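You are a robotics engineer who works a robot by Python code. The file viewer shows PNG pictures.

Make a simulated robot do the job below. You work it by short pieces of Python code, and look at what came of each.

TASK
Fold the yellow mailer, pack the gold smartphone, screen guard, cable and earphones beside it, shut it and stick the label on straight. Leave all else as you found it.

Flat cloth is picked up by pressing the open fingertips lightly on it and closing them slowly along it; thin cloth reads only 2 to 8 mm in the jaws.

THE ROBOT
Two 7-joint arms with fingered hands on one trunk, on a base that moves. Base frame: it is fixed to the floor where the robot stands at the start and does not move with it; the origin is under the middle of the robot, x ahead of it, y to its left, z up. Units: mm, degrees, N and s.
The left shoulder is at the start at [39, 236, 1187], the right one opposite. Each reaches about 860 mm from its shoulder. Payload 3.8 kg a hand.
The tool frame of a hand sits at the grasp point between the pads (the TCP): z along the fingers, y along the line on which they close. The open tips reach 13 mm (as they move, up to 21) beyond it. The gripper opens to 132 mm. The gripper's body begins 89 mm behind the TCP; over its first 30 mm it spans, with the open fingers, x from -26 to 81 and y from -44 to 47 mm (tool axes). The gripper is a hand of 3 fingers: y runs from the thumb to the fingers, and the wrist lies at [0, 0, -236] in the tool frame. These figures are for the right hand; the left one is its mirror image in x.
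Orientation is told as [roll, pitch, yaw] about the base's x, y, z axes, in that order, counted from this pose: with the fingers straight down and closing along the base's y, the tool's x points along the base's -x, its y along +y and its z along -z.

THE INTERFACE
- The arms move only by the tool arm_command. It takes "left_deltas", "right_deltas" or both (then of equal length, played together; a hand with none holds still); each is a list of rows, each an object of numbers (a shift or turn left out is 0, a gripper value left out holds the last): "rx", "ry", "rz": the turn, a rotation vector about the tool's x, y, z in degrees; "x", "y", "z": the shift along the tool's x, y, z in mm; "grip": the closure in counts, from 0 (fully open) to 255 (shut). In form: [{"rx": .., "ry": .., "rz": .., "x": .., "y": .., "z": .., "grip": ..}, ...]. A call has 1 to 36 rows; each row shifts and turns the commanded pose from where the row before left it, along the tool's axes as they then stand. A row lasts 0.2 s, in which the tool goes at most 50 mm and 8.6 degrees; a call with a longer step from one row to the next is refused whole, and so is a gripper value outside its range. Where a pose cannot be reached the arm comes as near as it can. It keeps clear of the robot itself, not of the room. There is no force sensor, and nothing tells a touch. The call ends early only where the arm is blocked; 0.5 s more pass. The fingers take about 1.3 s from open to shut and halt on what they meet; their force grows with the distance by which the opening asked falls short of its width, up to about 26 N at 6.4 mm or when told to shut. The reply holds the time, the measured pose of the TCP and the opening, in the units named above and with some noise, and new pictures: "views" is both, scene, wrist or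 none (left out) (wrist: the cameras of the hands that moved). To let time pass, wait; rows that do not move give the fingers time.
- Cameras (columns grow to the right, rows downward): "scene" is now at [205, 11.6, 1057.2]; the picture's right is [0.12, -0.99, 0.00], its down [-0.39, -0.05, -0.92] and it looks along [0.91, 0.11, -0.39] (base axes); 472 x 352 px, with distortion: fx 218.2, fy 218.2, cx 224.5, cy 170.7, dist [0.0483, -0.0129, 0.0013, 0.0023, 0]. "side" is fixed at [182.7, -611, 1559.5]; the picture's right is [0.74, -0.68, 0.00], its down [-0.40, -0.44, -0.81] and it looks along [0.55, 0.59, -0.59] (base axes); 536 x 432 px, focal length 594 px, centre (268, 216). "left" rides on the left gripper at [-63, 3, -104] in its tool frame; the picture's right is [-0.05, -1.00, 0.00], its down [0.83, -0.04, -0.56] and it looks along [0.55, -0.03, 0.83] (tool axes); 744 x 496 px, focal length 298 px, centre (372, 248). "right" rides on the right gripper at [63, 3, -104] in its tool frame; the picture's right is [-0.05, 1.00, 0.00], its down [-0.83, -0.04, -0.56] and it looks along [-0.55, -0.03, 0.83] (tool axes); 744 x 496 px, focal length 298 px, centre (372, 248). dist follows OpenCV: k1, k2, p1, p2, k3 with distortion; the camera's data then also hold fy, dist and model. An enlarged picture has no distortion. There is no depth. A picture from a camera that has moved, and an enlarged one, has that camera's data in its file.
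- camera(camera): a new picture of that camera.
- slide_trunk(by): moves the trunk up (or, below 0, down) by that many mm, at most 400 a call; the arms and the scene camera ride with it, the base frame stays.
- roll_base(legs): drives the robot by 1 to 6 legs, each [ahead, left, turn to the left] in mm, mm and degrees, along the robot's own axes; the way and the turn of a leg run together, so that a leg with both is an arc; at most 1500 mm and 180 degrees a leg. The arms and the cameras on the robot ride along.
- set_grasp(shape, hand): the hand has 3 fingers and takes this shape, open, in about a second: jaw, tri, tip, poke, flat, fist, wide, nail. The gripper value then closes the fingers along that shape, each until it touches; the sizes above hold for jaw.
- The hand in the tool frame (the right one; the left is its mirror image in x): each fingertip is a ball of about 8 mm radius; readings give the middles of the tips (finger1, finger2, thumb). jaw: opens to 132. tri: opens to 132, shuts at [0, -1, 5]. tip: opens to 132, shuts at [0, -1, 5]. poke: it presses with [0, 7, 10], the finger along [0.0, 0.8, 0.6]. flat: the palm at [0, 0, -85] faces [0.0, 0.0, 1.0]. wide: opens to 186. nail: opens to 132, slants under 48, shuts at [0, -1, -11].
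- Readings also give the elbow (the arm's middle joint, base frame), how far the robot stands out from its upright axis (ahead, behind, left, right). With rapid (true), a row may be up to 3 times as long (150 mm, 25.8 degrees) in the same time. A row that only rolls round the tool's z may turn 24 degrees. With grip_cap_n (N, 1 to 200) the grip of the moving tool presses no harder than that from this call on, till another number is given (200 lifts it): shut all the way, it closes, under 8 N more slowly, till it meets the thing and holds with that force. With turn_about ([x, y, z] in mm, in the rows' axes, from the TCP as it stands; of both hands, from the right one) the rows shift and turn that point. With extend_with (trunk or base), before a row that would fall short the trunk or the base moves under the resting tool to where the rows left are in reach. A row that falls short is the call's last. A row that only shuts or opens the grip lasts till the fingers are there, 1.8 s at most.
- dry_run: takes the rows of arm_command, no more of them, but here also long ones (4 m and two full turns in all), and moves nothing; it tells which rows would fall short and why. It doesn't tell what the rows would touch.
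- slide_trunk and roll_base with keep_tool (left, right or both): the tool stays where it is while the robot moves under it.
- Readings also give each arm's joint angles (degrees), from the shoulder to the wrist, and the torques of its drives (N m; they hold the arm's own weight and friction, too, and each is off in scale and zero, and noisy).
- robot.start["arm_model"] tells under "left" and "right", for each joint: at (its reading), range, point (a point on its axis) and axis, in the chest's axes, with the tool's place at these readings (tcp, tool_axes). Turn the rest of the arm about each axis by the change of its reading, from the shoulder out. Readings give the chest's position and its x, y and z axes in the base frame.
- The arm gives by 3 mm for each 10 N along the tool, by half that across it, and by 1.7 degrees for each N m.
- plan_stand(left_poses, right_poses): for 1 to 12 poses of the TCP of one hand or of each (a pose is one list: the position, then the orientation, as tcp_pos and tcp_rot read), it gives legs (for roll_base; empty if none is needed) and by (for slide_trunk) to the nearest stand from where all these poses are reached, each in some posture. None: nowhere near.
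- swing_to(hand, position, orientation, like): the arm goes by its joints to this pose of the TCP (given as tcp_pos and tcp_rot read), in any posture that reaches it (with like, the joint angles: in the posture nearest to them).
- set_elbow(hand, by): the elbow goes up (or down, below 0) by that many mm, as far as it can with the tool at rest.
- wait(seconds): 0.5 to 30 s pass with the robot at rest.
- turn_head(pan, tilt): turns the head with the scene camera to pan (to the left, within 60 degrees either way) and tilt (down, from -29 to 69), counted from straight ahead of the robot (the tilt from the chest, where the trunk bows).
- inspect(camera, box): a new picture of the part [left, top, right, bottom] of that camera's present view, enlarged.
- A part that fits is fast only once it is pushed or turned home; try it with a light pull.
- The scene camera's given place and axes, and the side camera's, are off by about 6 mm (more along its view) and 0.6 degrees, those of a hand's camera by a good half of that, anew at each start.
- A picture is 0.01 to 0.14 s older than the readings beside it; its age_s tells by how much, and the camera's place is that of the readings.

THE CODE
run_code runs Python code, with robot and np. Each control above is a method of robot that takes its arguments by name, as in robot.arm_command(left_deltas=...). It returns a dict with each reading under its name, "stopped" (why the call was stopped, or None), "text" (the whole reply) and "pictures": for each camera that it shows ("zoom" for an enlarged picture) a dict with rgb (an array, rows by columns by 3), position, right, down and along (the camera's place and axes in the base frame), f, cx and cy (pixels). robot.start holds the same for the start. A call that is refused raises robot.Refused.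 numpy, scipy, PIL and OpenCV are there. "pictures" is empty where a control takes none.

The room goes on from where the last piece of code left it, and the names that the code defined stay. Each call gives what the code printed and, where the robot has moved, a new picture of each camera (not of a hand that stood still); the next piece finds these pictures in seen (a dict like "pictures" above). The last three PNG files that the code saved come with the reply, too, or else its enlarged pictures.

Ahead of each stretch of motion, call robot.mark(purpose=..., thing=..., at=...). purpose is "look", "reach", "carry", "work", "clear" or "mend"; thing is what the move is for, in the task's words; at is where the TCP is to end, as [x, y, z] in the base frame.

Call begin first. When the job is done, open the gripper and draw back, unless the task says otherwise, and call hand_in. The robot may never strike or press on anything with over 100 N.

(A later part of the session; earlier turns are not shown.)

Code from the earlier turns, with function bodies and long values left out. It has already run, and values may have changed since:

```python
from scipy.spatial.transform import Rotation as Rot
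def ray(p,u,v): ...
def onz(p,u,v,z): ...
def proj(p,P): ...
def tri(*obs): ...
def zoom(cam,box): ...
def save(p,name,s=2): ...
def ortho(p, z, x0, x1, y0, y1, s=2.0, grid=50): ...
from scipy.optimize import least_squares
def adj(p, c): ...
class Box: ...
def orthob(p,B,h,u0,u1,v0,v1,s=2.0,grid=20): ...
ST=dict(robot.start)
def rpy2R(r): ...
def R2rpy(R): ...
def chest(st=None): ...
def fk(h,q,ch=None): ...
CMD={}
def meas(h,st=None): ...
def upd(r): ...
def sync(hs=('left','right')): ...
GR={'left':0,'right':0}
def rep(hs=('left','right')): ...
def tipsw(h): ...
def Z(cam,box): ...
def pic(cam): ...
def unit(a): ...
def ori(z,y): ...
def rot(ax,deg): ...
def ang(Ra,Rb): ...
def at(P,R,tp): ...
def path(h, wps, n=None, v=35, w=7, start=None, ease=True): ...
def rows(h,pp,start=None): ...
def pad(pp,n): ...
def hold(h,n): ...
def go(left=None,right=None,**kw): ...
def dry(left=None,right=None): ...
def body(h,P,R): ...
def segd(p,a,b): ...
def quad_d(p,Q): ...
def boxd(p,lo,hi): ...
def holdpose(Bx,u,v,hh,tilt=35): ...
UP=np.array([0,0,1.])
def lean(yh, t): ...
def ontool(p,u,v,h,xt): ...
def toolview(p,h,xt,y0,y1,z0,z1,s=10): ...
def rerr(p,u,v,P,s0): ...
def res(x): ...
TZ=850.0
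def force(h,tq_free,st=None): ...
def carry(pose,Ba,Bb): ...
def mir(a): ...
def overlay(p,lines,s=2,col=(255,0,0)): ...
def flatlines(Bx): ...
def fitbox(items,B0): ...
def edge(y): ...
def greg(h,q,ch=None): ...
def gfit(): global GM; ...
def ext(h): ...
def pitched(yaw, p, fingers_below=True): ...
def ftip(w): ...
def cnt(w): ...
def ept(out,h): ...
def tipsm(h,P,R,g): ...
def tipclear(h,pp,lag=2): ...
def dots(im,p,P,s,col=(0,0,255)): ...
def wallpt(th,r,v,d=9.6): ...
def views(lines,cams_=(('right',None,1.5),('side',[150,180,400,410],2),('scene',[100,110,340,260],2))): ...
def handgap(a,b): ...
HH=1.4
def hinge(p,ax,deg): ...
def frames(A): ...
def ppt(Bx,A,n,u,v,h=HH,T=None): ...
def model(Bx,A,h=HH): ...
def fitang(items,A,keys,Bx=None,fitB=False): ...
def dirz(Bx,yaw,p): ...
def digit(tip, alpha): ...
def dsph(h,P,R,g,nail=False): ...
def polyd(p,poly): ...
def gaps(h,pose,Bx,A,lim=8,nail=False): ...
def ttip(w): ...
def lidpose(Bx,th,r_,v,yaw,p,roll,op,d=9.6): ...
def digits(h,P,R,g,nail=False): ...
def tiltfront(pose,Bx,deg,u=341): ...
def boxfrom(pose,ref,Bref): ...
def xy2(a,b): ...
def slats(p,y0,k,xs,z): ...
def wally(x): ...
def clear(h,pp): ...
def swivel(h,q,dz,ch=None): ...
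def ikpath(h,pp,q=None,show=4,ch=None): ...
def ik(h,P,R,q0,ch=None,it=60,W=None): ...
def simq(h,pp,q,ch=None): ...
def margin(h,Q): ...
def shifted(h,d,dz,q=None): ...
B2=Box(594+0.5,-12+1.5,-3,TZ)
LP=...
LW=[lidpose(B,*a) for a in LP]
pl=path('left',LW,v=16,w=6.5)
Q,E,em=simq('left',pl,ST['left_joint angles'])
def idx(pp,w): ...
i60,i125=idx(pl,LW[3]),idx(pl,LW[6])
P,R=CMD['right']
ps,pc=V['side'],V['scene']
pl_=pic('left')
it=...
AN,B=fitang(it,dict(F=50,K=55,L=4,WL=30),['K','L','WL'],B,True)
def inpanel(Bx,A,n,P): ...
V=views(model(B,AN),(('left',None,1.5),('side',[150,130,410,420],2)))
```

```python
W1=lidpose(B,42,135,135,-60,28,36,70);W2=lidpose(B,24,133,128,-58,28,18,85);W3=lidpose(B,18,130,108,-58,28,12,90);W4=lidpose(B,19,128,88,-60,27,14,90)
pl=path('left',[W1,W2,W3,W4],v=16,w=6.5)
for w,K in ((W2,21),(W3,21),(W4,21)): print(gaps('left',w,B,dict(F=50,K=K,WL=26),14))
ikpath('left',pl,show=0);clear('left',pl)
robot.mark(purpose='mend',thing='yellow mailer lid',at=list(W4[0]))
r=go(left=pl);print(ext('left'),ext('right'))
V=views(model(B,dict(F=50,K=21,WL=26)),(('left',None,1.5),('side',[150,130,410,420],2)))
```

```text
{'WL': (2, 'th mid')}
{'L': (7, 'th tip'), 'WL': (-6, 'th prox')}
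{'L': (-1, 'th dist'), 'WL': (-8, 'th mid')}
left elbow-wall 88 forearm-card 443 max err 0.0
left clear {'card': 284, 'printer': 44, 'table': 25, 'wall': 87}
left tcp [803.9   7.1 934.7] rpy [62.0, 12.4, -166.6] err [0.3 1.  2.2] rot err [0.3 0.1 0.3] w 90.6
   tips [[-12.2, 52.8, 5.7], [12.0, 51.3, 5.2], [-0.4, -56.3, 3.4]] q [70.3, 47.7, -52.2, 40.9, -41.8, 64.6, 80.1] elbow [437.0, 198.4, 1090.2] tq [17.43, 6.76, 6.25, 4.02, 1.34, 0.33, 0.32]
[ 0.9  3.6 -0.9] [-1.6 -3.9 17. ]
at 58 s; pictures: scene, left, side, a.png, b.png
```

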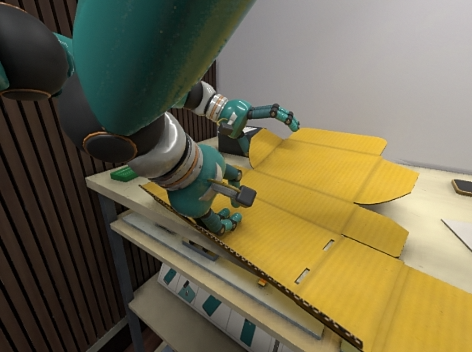

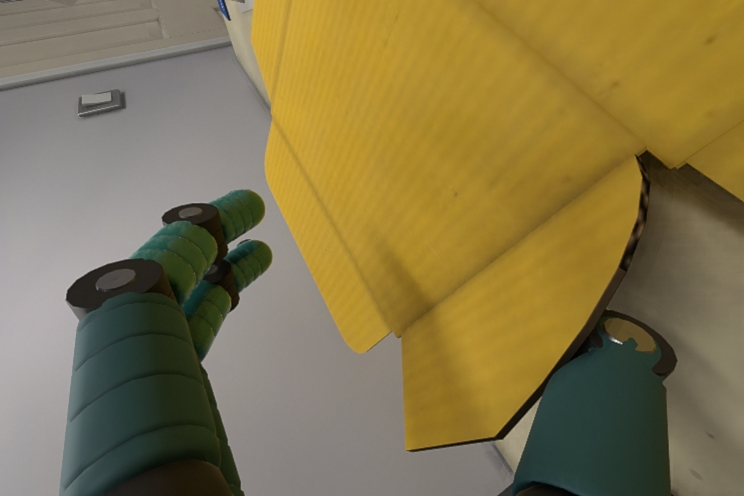

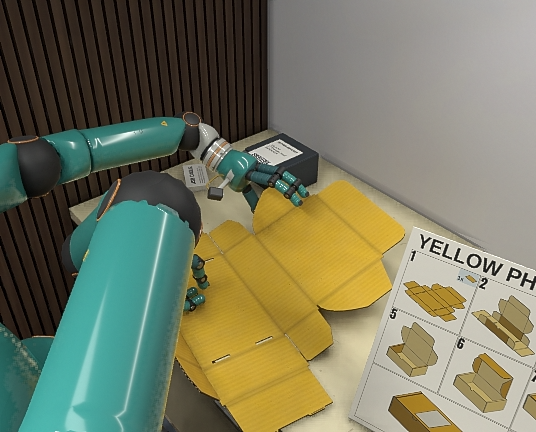

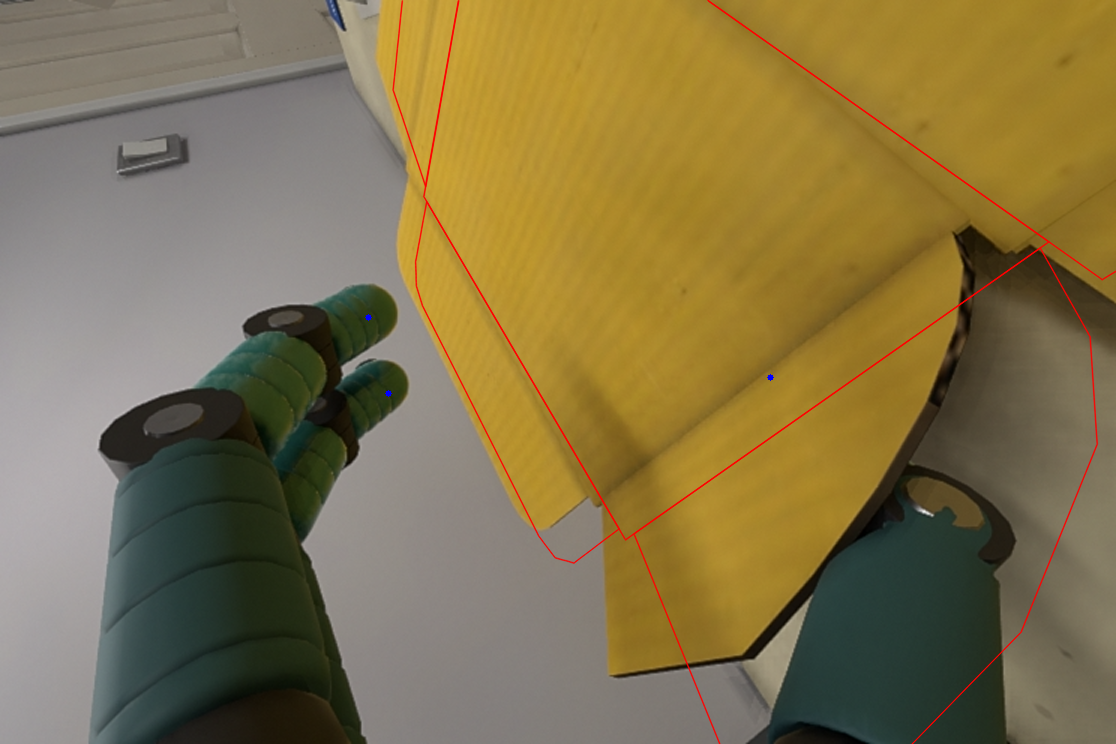

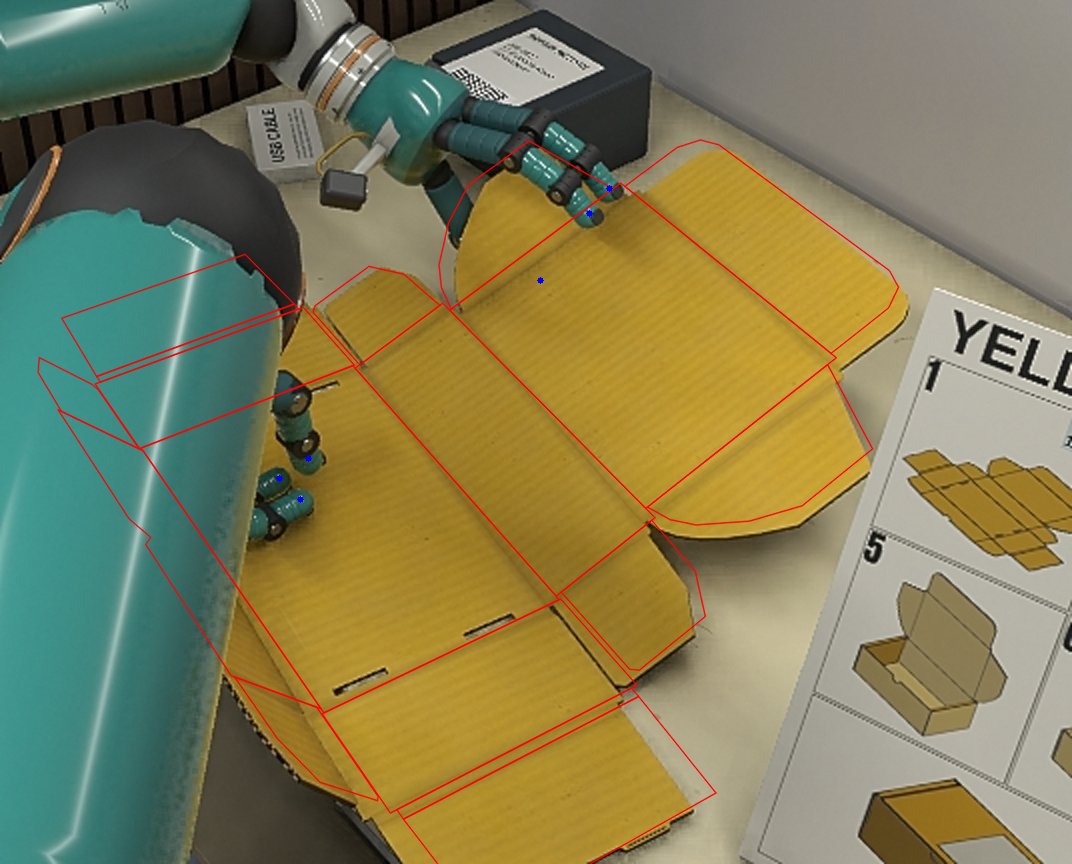

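```python
ps,pl_=V['side'],V['left']
it=[(ps,692/2,810/2,('S2R',65.5,-259.3,2.8)),(ps,372/2,820/2,('SR',-72,-185.7,2.8)),(ps,333/2,690/2,('base',-52.3,-107.5,2.8)),(ps,511/2,614/2,('base',52.3,-107.5,2.8)),(ps,338/2,381/2,('base',52.3,107.5,2.8)),
(ps,694/2,633/2,('EKR',122,-180,2.8)),(ps,868/2,468/2,('WR',251,-165,2.8)),(ps,799/2,523/2,('WR',201,-165,2.8)),(ps,381/2,270/2,('EKL',122,180,2.8)),
(pl_,610/1.5,674/1.5,('WL',251,165,2.8)),(pl_,745/1.5,654/1.5,('WL',201,165,2.8)),(pl_,597/1.5,505/1.5,('L',279,104.5,2.8)),(pl_,970/1.5,222/1.5,('L',140,104.5,2.8))]
AN,B=fitang(it,dict(F=50,K=21,L=0,WL=45),['K','L','WL'],B,True)
print(B.b(tipsw('left')),B.b(tipsw('right')))
print('thumb in lid',inpanel(B,AN,'L',tipsw('left')[2]),gaps('left',(*meas('left'),GR['left']),B,AN,20))
for pt in [(-71,-116),(-71,116),(71,-116)]:
    w=B.w([*pt,0]);print(pt,'inside edge by',round(w[0]-edge(w[1])))
```

```text
{'K': np.float64(21.4), 'L': np.float64(-0.3), 'WL': np.float64(45.5), 'x': np.float64(598.7), 'y': np.float64(-23.1), 'yaw': np.float64(-13.5)} [ 1.3  1.4 -2.5 -0.3  0.2 -0.3  0.8 -0.3  1.2  1.3  0.4  0.5  2.3  0.9
  0.1  1.   1.1 -0.9 -0.3  0.9 -0.5  1.   0.5  0.4  1.6 -0.2]
[[186.99397804  40.84057493 124.99876888]
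 [207.77151971  52.64555769 129.13109808]
 [191.46791529 102.79351725  34.50480873]] [[-14.52924927  16.22299308  13.13238792]
 [-17.80932374  39.10122603  12.44132444]
 [ -2.59421404  29.74371662  28.34438875]]
thumb in lid [195.3 102.8 -11.3] {'L': (0, 'th dist'), 'WL': (0, 'th dist')}
(-71, -116) inside edge by -25
(-71, 116) inside edge by 17
(71, -116) inside edge by 115
at 58 s; pictures: none, as the robot has not moved
```

```python
LP=[(25,120,100,-57,16,20,90),(35,116,97,-61,10,32,90),(50,115,95,-67,8,48,90),(70,115,95,-74,12,68,90),(90,115,95,-78,22,88,90),(110,115,95,-80,35,110,90),(124,115,95,-80,47,130,90),(143,115,95,-78,62,155,90),(158,115,95,-76,74,170,90)]
LW=[lidpose(B,*a) for a in LP]
def wingneed(w,K):
    for wl in range(0,70,3):
        if 'WL' not in gaps('left',w,B,dict(F=50,K=K,WL=wl),0): return wl
for a,w in zip(LP,LW): print(a[0],'wing',wingneed(w,a[0]),gaps('left',w,B,dict(F=50,K=a[0],WL=25),10))
pl=path('left',LW,v=16,w=6.5);clear('left',pl)
Q,E,em=simq('left',pl,ST['left_joint angles']);print([round(wally(e[0])-e[1]-50) for e in E[::3]],em,margin('left',Q),len(pl),np.round(Q[::3,3]))
i90,i125=idx(pl,LW[4]),idx(pl,LW[6]);print(i90,i125)
for K in (120,123,126,129): print(K,gaps('right',(*meas('right'),GR['right']),B,dict(F=50,K=K,L=5),6))
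```

```text
25 wing None {'L': (-1, 'th dist'), 'WL': (-4, 'th prox')}
35 wing 54 {'L': (-1, 'th dist'), 'WL': (-3, 'th prox')}
50 wing 33 {'L': (-1, 'th dist'), 'WL': (-3, 'th prox')}
70 wing 33 {'L': (0, 'th tip'), 'WL': (-5, 'th prox')}
90 wing 30 {'L': (0, 'th tip'), 'WL': (-2, 'th prox')}
110 wing 24 {'L': (0, 'th tip'), 'WL': (1, 'body')}
124 wing 6 {'L': (0, 'th tip'), 'WL': (5, 'th tip')}
143 wing 0 {'L': (0, 'th tip'), 'EFL': (0, 'f2 tip'), 'WL': (5, 'th tip')}
158 wing 0 {'L': (0, 'th tip'), 'EFL': (-3, 'f2 tip'), 'WL': (4, 'th tip')}
left clear {'card': 287, 'printer': 68, 'table': 15, 'wall': 83}
[166, 154, 146, 135, 117, 93, 75, 62, 55, 51, 48, 49] 0.017558214355275242 (29, 6) 34 [40. 42. 44. 47. 54. 64. 72. 80. 85. 90. 95. 99.]
16 24
120 {'base': (2, 'f2 tip'), 'F': (0, 'f2 mid'), 'table': (5, 'f2 tip')}
123 {'base': (2, 'f2 tip'), 'F': (0, 'f2 mid'), 'table': (5, 'f2 tip')}
126 {'base': (2, 'f2 tip'), 'F': (0, 'f2 mid'), 'L': (2, 'th mid'), 'table': (5, 'f2 tip')}
129 {'base': (2, 'f2 tip'), 'F': (0, 'f2 mid'), 'L': (-4, 'th mid'), 'T': (3, 'body'), 'table': (5, 'f2 tip')}
at 58 s; pictures: none, as the robot has not moved
```

```python
LP=[(26,121,102,-58,13,22,90),(36,119,102,-63,6,34,90),(50,118,101,-69,5,48,90),(70,117,100,-75,10,68,90),(90,116,99,-79,22,88,90),(110,115,98,-80,35,110,90),(126,115,98,-80,48,132,90)]
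LW=[lidpose(B,*a) for a in LP]
print([wingneed(w,a[0]) for a,w in zip(LP,LW)])
pl=path('left',LW,v=16,w=6.5);clear('left',pl);ikpath('left',pl,show=0)
i90=idx(pl,LW[4])
robot.mark(purpose='work',thing='yellow mailer back wall and lid',at=list(LW[-1][0]))
r=go(left=pl[:i90+1]);print(ext('left'),ext('right'))
V=views(model(B,dict(F=50,K=88,L=4,WL=25)),(('scene',[120,0,440,330],2),('side',[150,100,410,420],2)))
```

```text
[42, 21, 21, 27, 24, 15, 0]
left clear {'card': 287, 'printer': 67, 'table': 29, 'wall': 77}
left elbow-wall 43 forearm-card 453 max err 0.0
left tcp [649.7  58.1 973.2] rpy [9.1, 68.7, 97.7] err [ 0.6 -0.5  1.7] rot err [-0.1  0.   0.3] w 88.9
   tips [[-12.2, 52.8, 5.7], [12.0, 51.3, 5.2], [0.2, -52.8, 4.6]] q [51.9, 60.5, -32.1, 63.7, -42.2, 86.6, 4.2] elbow [359.5, 280.4, 1070.9] tq [13.33, 11.0, 6.56, 2.6, 0.76, 0.47, 0.21]
[ 1.8 -0.6  0.4] [-1.1 -2.4 15.2]
at 62 s; pictures: scene, left, side, a.png, b.png
```

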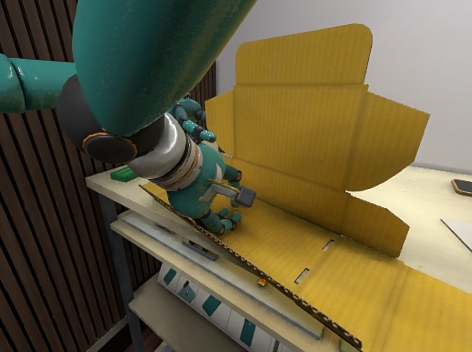

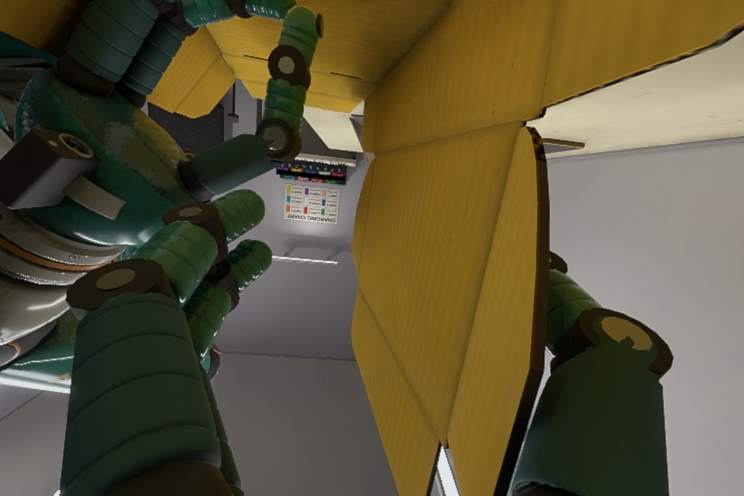

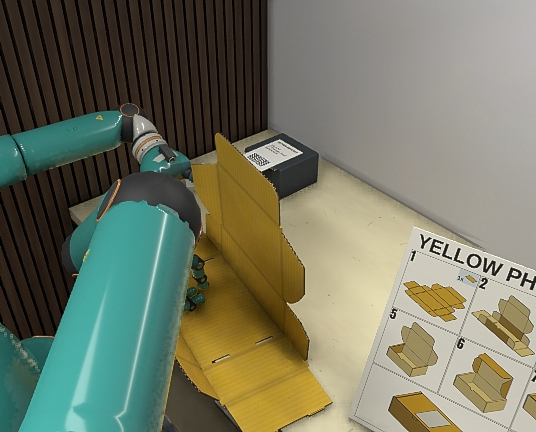

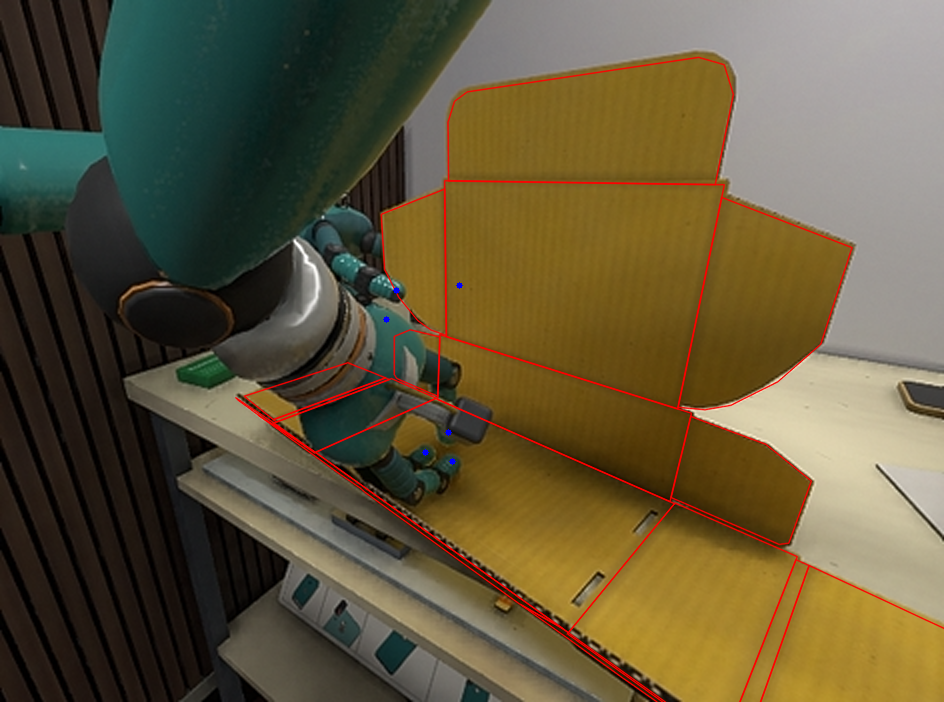

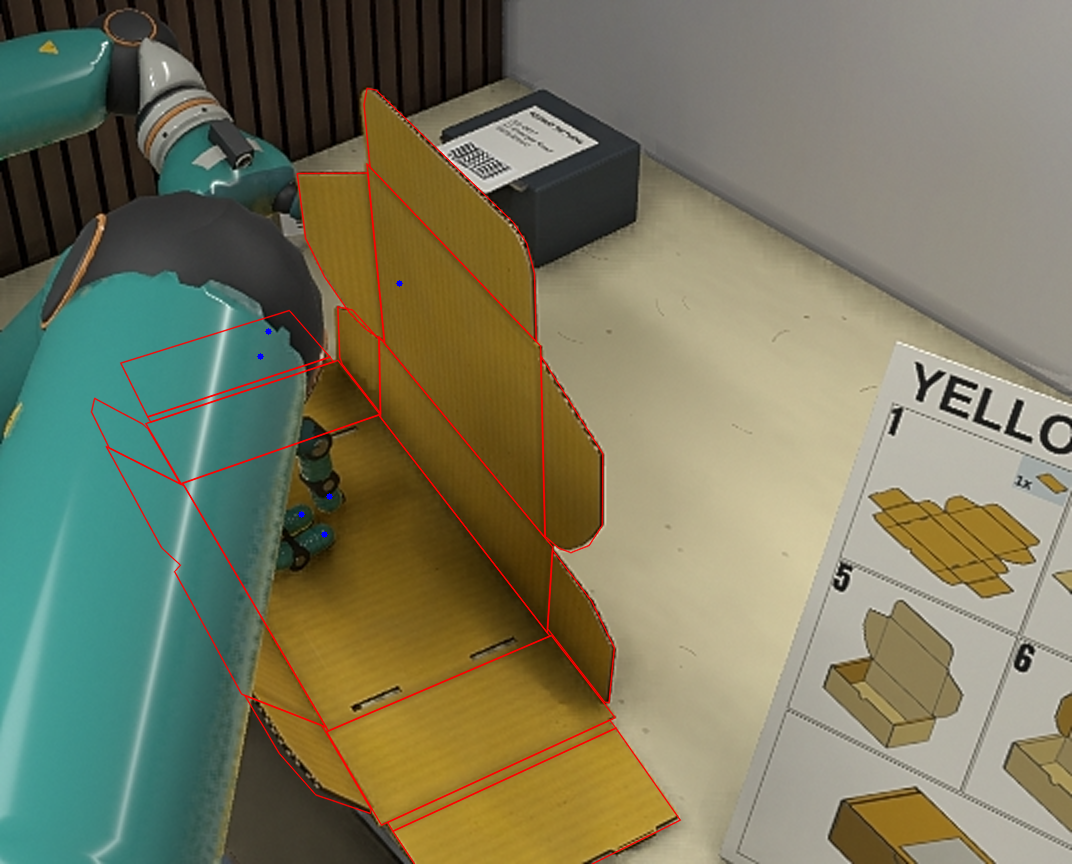

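```python
def hgap(a,b):
    A=dsph('left',*a);Bq=dsph('right',*b);ca=np.array([s[0] for s in A]);cb=np.array([s[0] for s in Bq])
    D=np.linalg.norm(ca[:,None]-cb[None],axis=2)-np.array([s[1] for s in A])[:,None]-np.array([s[1] for s in Bq])[None]
    return round(D.min())
LP=[(110,114,98,-80,35,110,90),(126,111,98,-80,48,132,90),(143,107,98,-78,63,157,92),(157,103,98,-76,76,172,92)]
LW=[lidpose(B,*a) for a in LP]
pla=path('left',LW[:2],v=16,w=6.5);plb=path('left',LW[2:],start=LW[1],v=14,w=6.5)
print([hgap(a,(*meas('right'),GR['right'])) for a in pla])
print([gaps('left',w,B,dict(F=52,K=a[0]-1,L=3,WL=22),8) for a,w in zip(LP,LW)])
def chan(u,v,h,gam,beta,op):
    g=np.radians(gam);a=np.array([-np.cos(g),0,np.sin(g)]);m=np.array([np.sin(g),0,np.cos(g)]);b=np.radians(beta)
    z=-(a*np.cos(b)+np.array([0,-1,0])*np.sin(b))
    return (B.w([u,v,h]),B.R@ori(z,-m),cnt(op))
RW=[chan(-24,22,34,46,16,4),chan(-30,0,40,49,34,4),chan(-36,-40,50,52,50,4),chan(-42,-110,62,58,58,4),chan(-38,-190,78,72,52,30),chan(-15,-240,85,88,42,80)]
pr=path('right',RW,v=26,w=6.5);A126=dict(F=52,K=125,L=4,WL=22)
head=np.array(pic('scene')['position'])
for i,a in enumerate(pr): print(i,gaps('right',a,B,A126,7),round(min(np.linalg.norm(c-head)-r_ for c,r_,n in dsph('right',*a))))
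ikpath('right',pr);clear('right',pr);dry(right=pr)
print([gaps('right',pr[-1],B,dict(F=52,K=K,L=3),25) for K in (135,145,158)])
```

```text
[39, 36, 33, 28, 28, 33, 41, 50, 58, 57]
[{'L': (0, 'th tip'), 'WL': (3, 'body')}, {'L': (0, 'th tip'), 'WL': (3, 'th tip')}, {'L': (0, 'th tip'), 'EFL': (1, 'f2 tip'), 'WL': (2, 'th tip')}, {'L': (0, 'th tip'), 'WL': (2, 'th tip')}]
0 {'base': (1, 'f1 tip'), 'F': (-6, 'f2 mid'), 'table': (3, 'f1 tip')} 137
1 {'F': (-3, 'f2 mid')} 121
2 {'F': (-2, 'f2 mid')} 104
3 {'F': (-2, 'f2 mid'), 'L': (7, 'th mid')} 85
4 {'F': (-1, 'f2 mid'), 'L': (6, 'th mid')} 68
5 {'F': (-1, 'f2 mid'), 'L': (6, 'th mid')} 56
6 {'F': (0, 'f2 mid'), 'L': (5, 'th mid')} 54
7 {'F': (2, 'f2 mid'), 'L': (3, 'th mid')} 65
8 {'F': (3, 'f1 mid'), 'L': (2, 'th mid'), 'WR': (6, 'body')} 83
9 {'F': (4, 'f1 mid'), 'L': (1, 'th mid'), 'EFR': (4, 'f1 mid'), 'WR': (1, 'th mid')} 103
10 {'EFR': (6, 'f1 mid'), 'WR': (-1, 'th mid')} 127
11 {'WR': (-7, 'th mid')} 143
12 {'WR': (2, 'th mid')} 151
13 {} 163
14 {} 176
15 {} 179
16 {} 182
17 {} 186
18 {} 192
0 [ 127.  -13. -118.   75.   72.  -60.  -48.] 0.0 0.0 elbow [ 404. -215. 1242.]
4 [ 128.   -0. -120.   98.   42.  -53.  -18.] 0.0 0.0 elbow [ 433. -266. 1279.]
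8 [ 116.   21. -123.  117.   -5.  -54.   -1.] 0.0 0.0 elbow [ 486. -393. 1254.]
12 [ 113.   44. -128.  131.  -24.  -43.    7.] 0.0 0.0 elbow [ 473. -523. 1268.]
16 [ 122.   58. -133.  132.  -19.  -16.   15.] 0.0 0.0 elbow [ 427. -587. 1319.]
18 [ 125.   60. -135.  127.  -16.   -3.   18.] 0.0 0.0 elbow [ 416. -592. 1334.]
right elbow-wall 574 forearm-card 184 max err 0.0
right clear {'card': 65, 'printer': 278, 'table': 3, 'wall': 358}
every row is in reach
right fingertips at the last pose, as now bent (base frame): [[519.0, -256.0, 923.0], [522.0, -238.0, 939.0], [541.0, -253.0, 933.0]]
[{}, {}, {}]
at 62 s; pictures: scene, side
```

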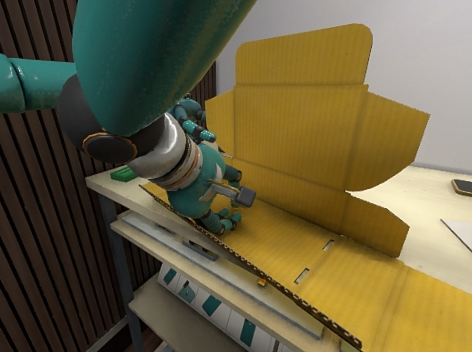

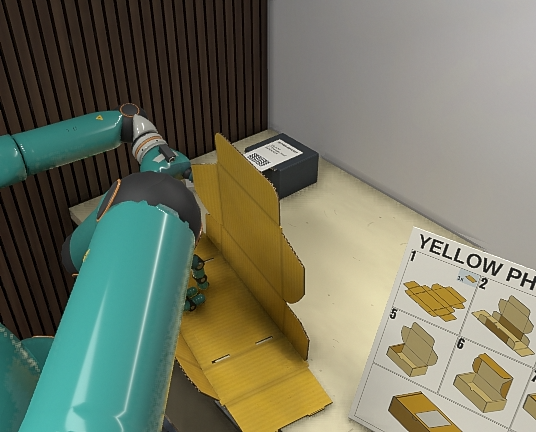

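```python
RW=[chan(-24,24,38,46,10,4),chan(-38,8,54,47,30,4),chan(-50,-35,66,50,48,4),chan(-58,-110,74,53,55,4),chan(-56,-185,78,56,55,4),chan(-40,-228,82,66,50,20)]
pr=path('right',RW,v=26,w=6.5)
print([(i,gaps('right',a,B,A126,6)) for i,a in enumerate(pr)])
print([round(min(np.linalg.norm(c-head)-r_ for c,r_,n in dsph('right',*a))) for a in pr])
ikpath('right',pr);dry(right=pr)
print([gaps('right',pr[-1],B,dict(F=52,K=K,L=3),25) for K in (135,145,158)])
```

```text
[(0, {'F': (-3, 'f2 mid')}), (1, {'F': (1, 'f2 mid'), 'L': (5, 'th mid')}), (2, {'F': (1, 'f2 mid'), 'L': (4, 'th mid')}), (3, {'F': (1, 'f2 mid'), 'L': (4, 'th mid')}), (4, {'F': (1, 'f2 mid'), 'L': (4, 'th mid')}), (5, {'F': (0, 'f2 mid'), 'L': (4, 'th mid')}), (6, {'F': (0, 'f2 mid'), 'L': (4, 'th mid')}), (7, {'F': (1, 'f2 mid'), 'L': (4, 'th mid')}), (8, {'F': (1, 'f1 mid'), 'L': (4, 'th mid')}), (9, {'F': (1, 'f1 mid'), 'L': (6, 'th mid'), 'EFR': (0, 'f1 mid'), 'WR': (4, 'th mid')}), (10, {'EFR': (0, 'f1 mid'), 'WR': (4, 'th mid')}), (11, {'EFR': (4, 'f1 mid'), 'WR': (3, 'th mid')}), (12, {}), (13, {}), (14, {}), (15, {}), (16, {})]
[141, 130, 107, 84, 63, 44, 35, 44, 58, 79, 105, 118, 130, 143, 156, 171, 184]
0 [ 127.  -13. -117.   74.   74.  -62.  -48.] 0.0 0.0 elbow [ 402. -214. 1243.]
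4 [ 131.   -1. -118.   98.   46.  -54.  -19.] 0.0 0.0 elbow [ 425. -259. 1290.]
8 [ 120.   19. -123.  121.   -0.  -59.   -1.] 0.0 0.0 elbow [ 478. -375. 1276.]
12 [ 115.   37. -133.  137.  -23.  -60.    3.] 0.0 0.0 elbow [ 480. -485. 1273.]
16 [ 123.   51. -143.  140.  -31.  -42.   15.] 0.0 0.0 elbow [ 442. -554. 1322.]
right elbow-wall 572 forearm-card 217 max err 0.0
every row is in reach
right fingertips at the last pose, as now bent (base frame): [[503.0, -238.0, 917.0], [499.0, -221.0, 934.0], [519.0, -235.0, 935.0]]
[{}, {}, {}]
at 62 s; pictures: scene, side
```

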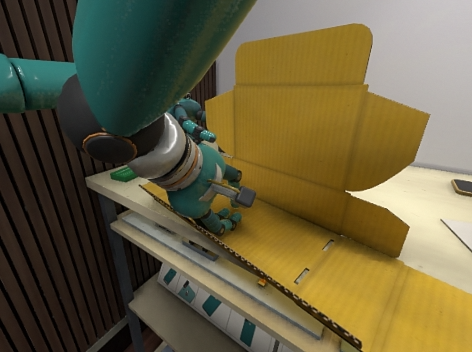

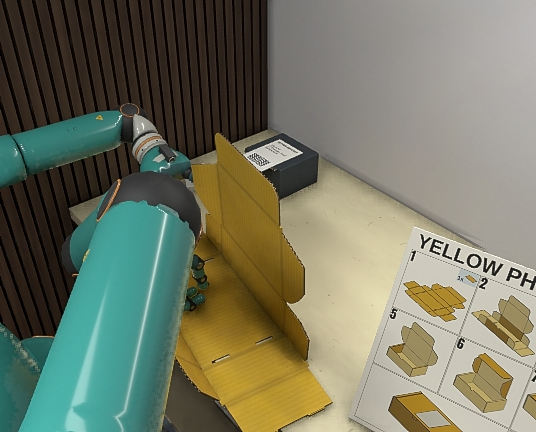

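```python
prx=pr
r=go(left=pla);print(ext('left'))
robot.mark(purpose='clear',thing='yellow mailer floor',at=list(prx[13][0]))
r=go(right=prx[:3]);print(ext('left'),ext('right'))
V=views(model(B,A126),(('scene',[60,0,440,330],2),('side',[130,100,410,420],2)))
```

```text
left tcp [595.4 100.  926.9] rpy [-31.2, 29.5, 36.0] err [-1.  -1.   1.3] rot err [ 0.1 -0.3 -0. ] w 89.1
   tips [[-12.2, 52.8, 5.7], [12.0, 51.3, 5.2], [-0.3, -53.2, 4.4]] q [44.7, 71.6, -29.7, 85.6, -62.7, 81.9, -30.3] elbow [311.6, 317.4, 1101.3] tq [10.44, 12.82, 7.71, 2.12, 0.36, 0.21, 0.14]
[ 1.7 -2.   0. ]
right tcp [577.1   2.8 894.4] rpy [-44.9, -11.3, 87.7] err [ 1.4 -0.8  0.1] rot err [-0.  -0.1  0.2] w 4.3
   tips [[11.8, 11.4, 5.0], [-12.4, 11.6, 5.0], [0.1, -10.3, 3.8]] q [129.9, -6.8, -115.8, 86.1, 64.6, -58.3, -35.2] elbow [414.5, -233.3, 1270.4] tq [11.91, 8.04, 3.72, -3.55, -0.45, -0.41, 0.11]
[ 0.2 -0.8 -0. ] [-1.  -0.8  0.8]
at 66 s; pictures: scene, right, left, side, a.png, b.png
```

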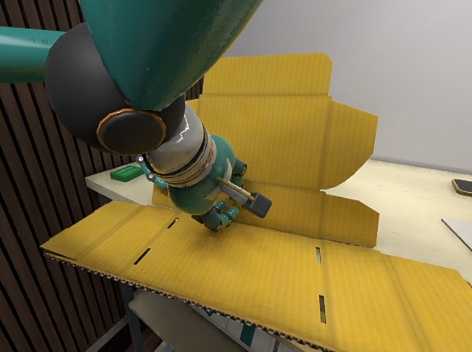

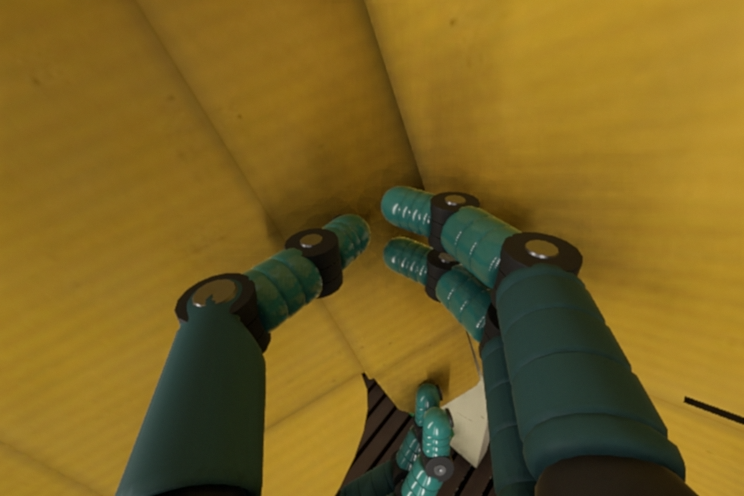

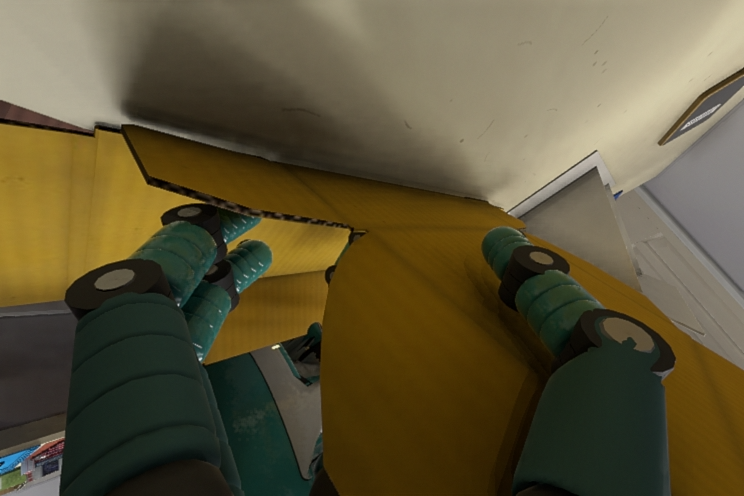

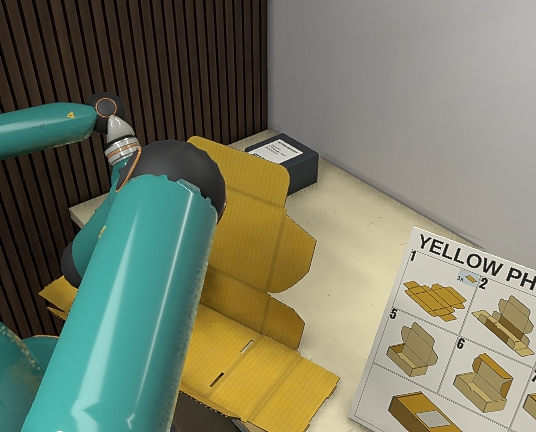

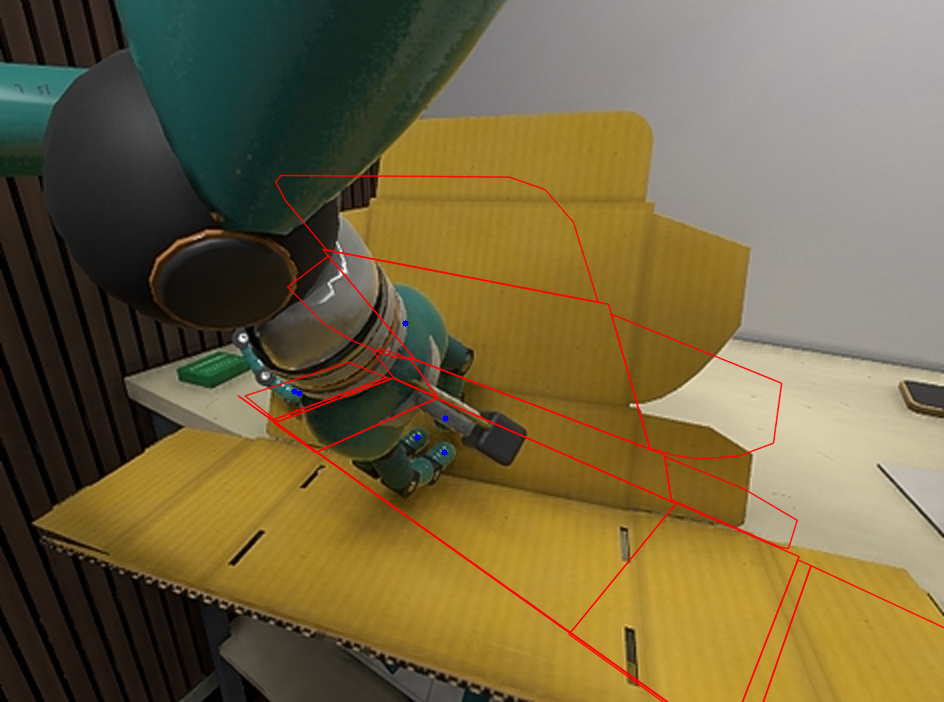

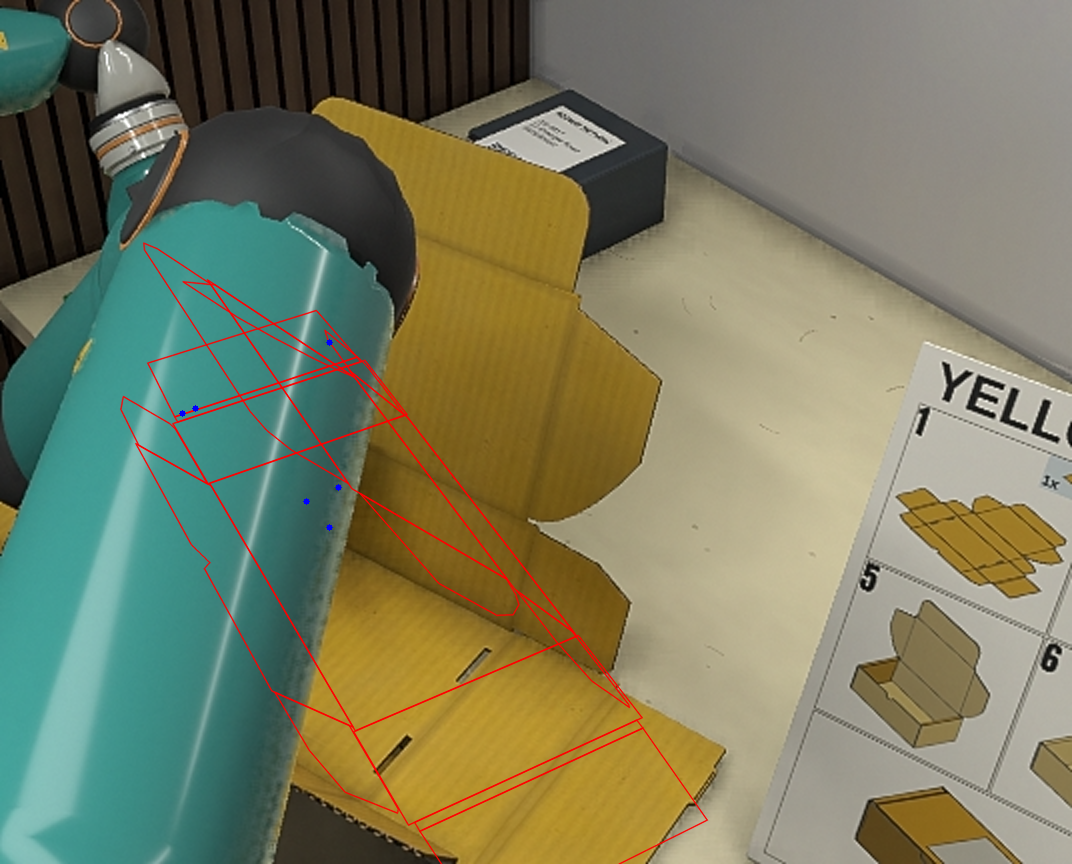

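```python
ps,pc=V['side'],V['scene'];pl_=pic('left');pr_=pic('right')
def box6(x):
    Bx=Box(x[0],x[1],x[2],TZ+x[3]);Bx.R=Bx.R@Rot.from_euler('xy',x[4:6],degrees=True).as_matrix();return Bx
def fit6(items,A,keys,x0):
    def f(x):
        A2={**A,**dict(zip(keys,x[6:]))};T=frames(A2);Bq=box6(x);r=[]
        for p,u,v,(n,a,b,*h) in items: r+=list(rerr(p,u,v,ppt(Bq,A2,n,a,b,h[0] if h else HH,T),0.8))
        return r
    s=least_squares(f,list(x0)+[A.get(k,0) for k in keys],loss='soft_l1');print(dict(zip(['x','y','yaw','dz','roll','pitch']+keys,np.round(s.x,1).tolist())),np.round(s.fun,1))
    return {**A,**dict(zip(keys,s.x[6:]))},box6(s.x)
it=[(ps,725/2,750/2,('S2R',65.5,-259.3,2.8)),(ps,374/2,768/2,('base',-52.3,-107.5,2.8)),(ps,486/2,648/2,('base',52.3,-107.5,2.8)),
(ps,630/2,602/2,('EKR',122,-180,2.8)),(ps,661/2,381/2,('WR',251,-165,2.8)),(ps,641/2,461/2,('WR',201,-165,2.8)),
(pc,750/2,248/2,('WR',251,-165,2.8)),(pc,741/2,324/2,('WR',201,-165,2.8)),(pc,751/2,455/2,('EKR',122,-180,2.8)),(pc,32/2,524/2,('S2L',-65.5,259.3,2.8)),(pc,181/2,430/2,('S2L',65.5,259.3,2.8)),(pc,235/2,565/2,('base',-52.3,107.5,2.8)),(pc,325/2,466/2,('base',52.3,107.5,2.8)),
(pc,620/2,528/2,('base',52.3,-107.5,2.8)),(pl_,148,181,('EKL',122,180,1.4))]
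AN,Bs=fit6(it,dict(F=55,K=80,L=0,WL=20),['K','L'],[530,-40,15,0,0,0])
for h in ('left','right'): print(h,np.round(Bs.b(tipsw(h))).tolist(),gaps(h,(*meas(h),GR[h]),Bs,AN,8))
for pt in [(71,116),(71,-116),(-71,-116),(65,259),(65,-259),(0,0)]:
    w=Bs.w([*pt,0]);print(pt,np.round(w),'inside edge by',round(w[0]-edge(w[1])))
V=views(model(Bs,AN),(('left',None,1.5),('right',None,1.5),('scene',[20,20,472,352],2)))
```

```text
{'x': 517.1, 'y': -32.5, 'yaw': 13.1, 'dz': 1.4, 'roll': -0.8, 'pitch': 0.5, 'K': 59.9, 'L': 10.8} [ 0.8  0.1 -1.4  0.8 -0.6  0.2  1.  -0.5 -0.9 -0.2 -0.3  1.  -1.2  0.5
 -1.6  1.3 -0.4 -1.5  0.4 -0.1  2.   0.1 -0.3 -0.5  0.2  0.6  0.5 -0.9
  1.   1. ]
left [[86.0, 147.0, 46.0], [67.0, 138.0, 57.0], [136.0, 70.0, 98.0]] {'L': (1, 'th prox'), 'EKL': (0, 'f1 tip'), 'WL': (-14, 'body')}
right [[59.0, 13.0, 30.0], [65.0, 35.0, 35.0], [75.0, 16.0, 48.0]] {}
(71, 116) [560.  97. 849.] inside edge by 21
(71, -116) [ 612. -129.  852.] inside edge by 85
(-71, -116) [ 474. -162.  854.] inside edge by -51
(65, 259) [522. 234. 847.] inside edge by -25
(65, -259) [ 639. -270.  855.] inside edge by 119
(0, 0) [517. -32. 851.] inside edge by -15
at 66 s; pictures: a.png, b.png, c.png
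```

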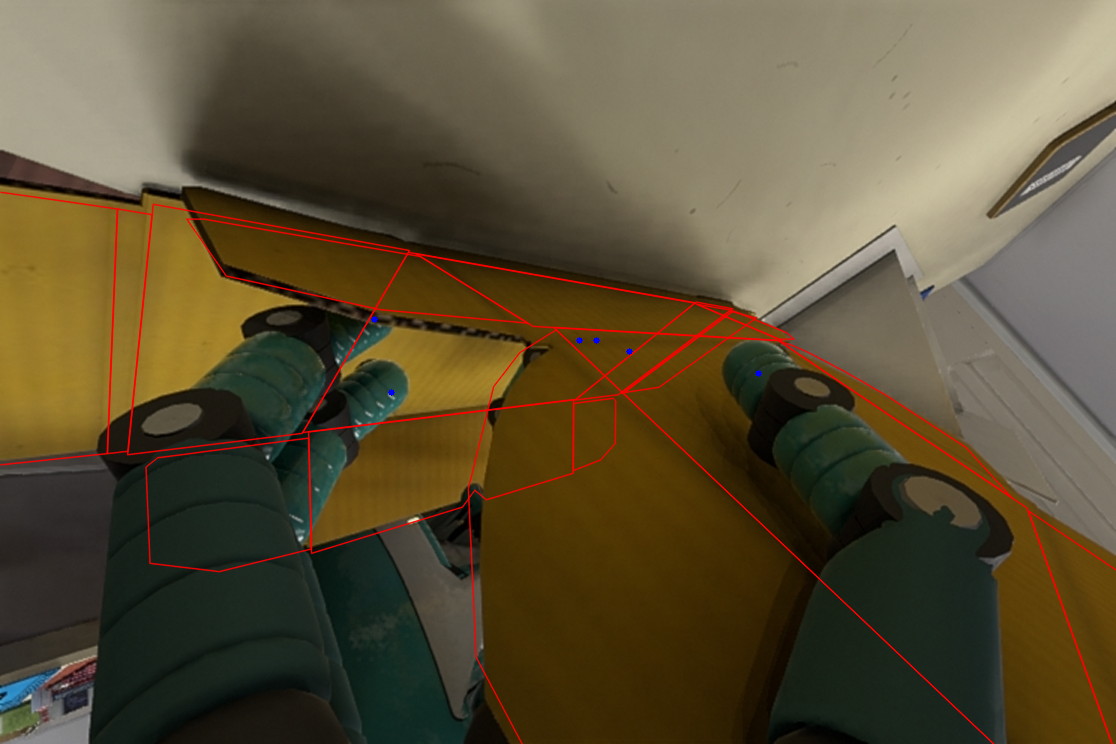

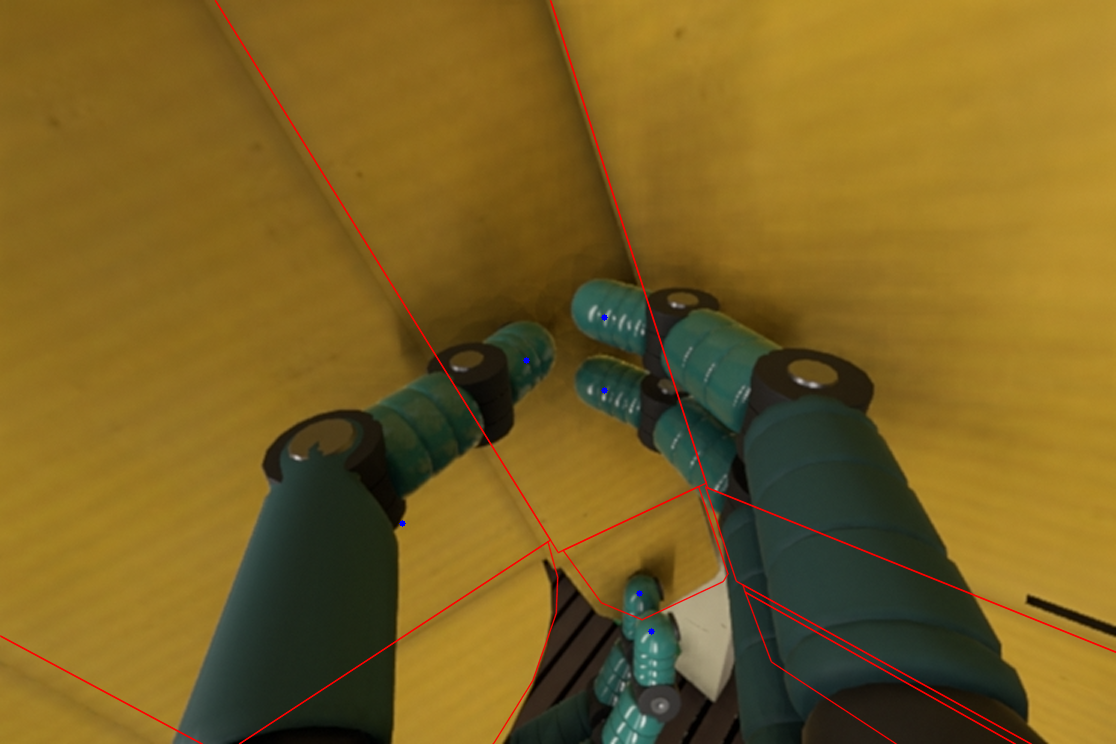

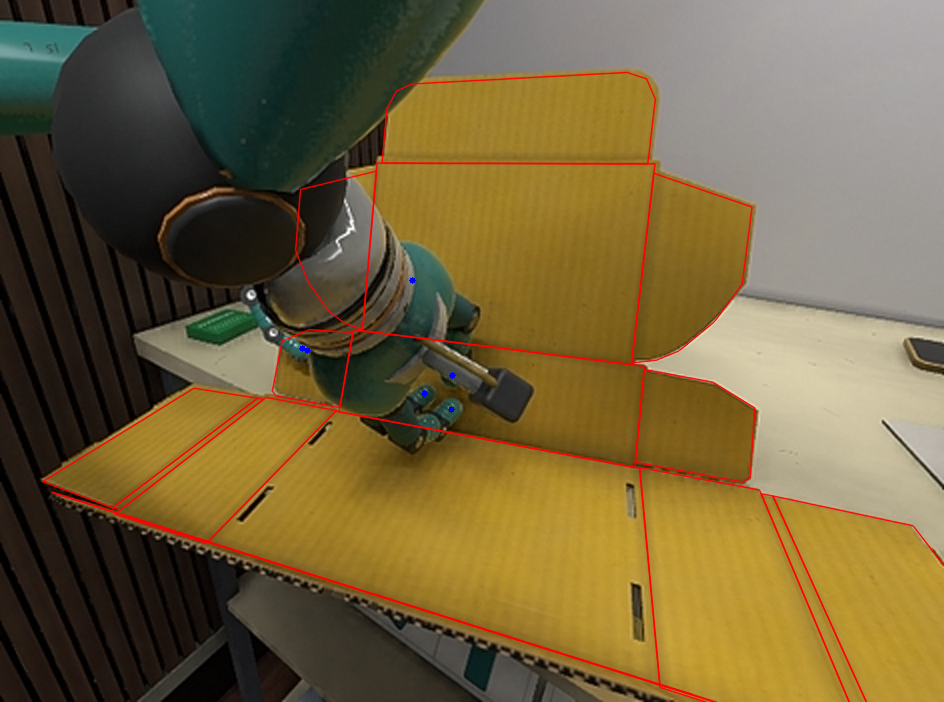

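```python
Bs=Box(517.1,-32.5,13.1,TZ);As=dict(F=55,K=60,L=10.8,WL=45)
P,R=CMD['right'];T0=tipsw('right');f0=Bs.b(T0[0])
dn=Bs.R@np.array([1.0,0,12.5-f0[2]])
R1=(P+dn,R,GR['right']);print(gaps('right',R1,Bs,As,8))
Bt=Box(620,-10,-6,TZ)
thR=T0[2]+dn;thRb=Bs.b(thR);thL=tipsw('left')[2];thLb=Bs.b(thL);PL,RL=CMD['left']
wr=[];wl=[];BB=[]
for t in (.25,.5,.75,1):
    o=Bs.o+(Bt.o-Bs.o)*t;Bi=Box(o[0],o[1],Bs.yaw+(Bt.yaw-Bs.yaw)*t,TZ);BB.append(Bi)
    wr.append((R1[0]+Bi.w(thRb+[3*min(1,4*t),0,0])-thR,R,GR['right']))
    D=rot(UP,(Bi.yaw-Bs.yaw)*0.7);wl.append((Bi.w(thLb+[0,8*t,0])+D@(PL-thL),D@RL,GR['left']))
    print(gaps('right',wr[-1],Bi,As,5),gaps('left',wl[-1],Bi,As,5),hgap(wl[-1],wr[-1]))
pr1=path('right',[R1],n=3);pr2=path('right',wr,start=R1,n=12);pl2=path('left',wl,n=12)
ikpath('right',pr1+pr2);ikpath('left',pl2);clear('left',pl2)
dry(left=hold('left',3)+pl2,right=pr1+pr2)
```

```text
{'base': (3, 'f1 tip'), 'K': (0, 'th tip'), 'table': (5, 'f1 tip')}
{'base': (3, 'f1 tip'), 'K': (-2, 'th tip')} {'EKL': (0, 'f1 tip'), 'WL': (4, 'body')} 78
{'base': (3, 'f1 tip'), 'K': (-2, 'th tip')} {'EKL': (2, 'f1 tip'), 'WL': (5, 'body')} 79
{'base': (3, 'f1 tip'), 'K': (-2, 'th tip')} {'EKL': (3, 'f1 tip')} 81
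{'base': (3, 'f1 tip'), 'K': (-2, 'th tip')} {'EKL': (5, 'f1 tip')} 82
0 [ 129.   -8. -116.   86.   64.  -58.  -35.] 0.0 0.0 elbow [ 415. -231. 1267.]
4 [ 127.   -8. -118.   82.   64.  -57.  -36.] 0.0 0.0 elbow [ 419. -232. 1253.]
8 [ 124.   -7. -120.   75.   65.  -53.  -43.] 0.0 0.0 elbow [ 428. -240. 1242.]
12 [ 121.   -7. -121.   67.   67.  -49.  -51.] 0.0 0.0 elbow [ 436. -247. 1226.]
14 [ 119.   -7. -122.   63.   68.  -48.  -54.] 0.0 0.0 elbow [ 438. -249. 1219.]
right elbow-wall 586 forearm-card 234 max err 0.0
0 [ 47.  70. -31.  82. -63.  84. -32.] 0.0 0.0 elbow [ 323.  314. 1097.]
4 [ 58.  61. -35.  64. -67.  92. -40.] 0.0 0.0 elbow [ 378.  274. 1094.]
8 [ 75.  47. -42.  30. -73. 102. -58.] 0.0 0.0 elbow [ 450.  193. 1119.]
11 [ 86.  38. -47.   6. -77. 106. -71.] 21.1 1.4 elbow [ 482.  131. 1151.]
left elbow-wall 49 forearm-card 431 max err 21.1
left clear {'card': 362, 'printer': 47, 'table': 34, 'wall': 99}
left hand would fall short: row 13, 14, 15 (row 13: the arm is stretched; short by 4.0 mm and 0.0 degrees; the last pose is in reach with the trunk moved by -50.0 mm; with extend_with the robot looks for a place from which the rows are in reach)
left fingertips at the last pose, as now bent (base frame): [[714.0, 133.0, 893.0], [695.0, 124.0, 906.0], [765.0, 55.0, 948.0]]
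right fingertips at the last pose, as now bent (base frame): [[686.0, -8.0, 863.0], [687.0, 15.0, 868.0], [701.0, 0.0, 882.0]]
at 66 s; pictures: scene, side
```

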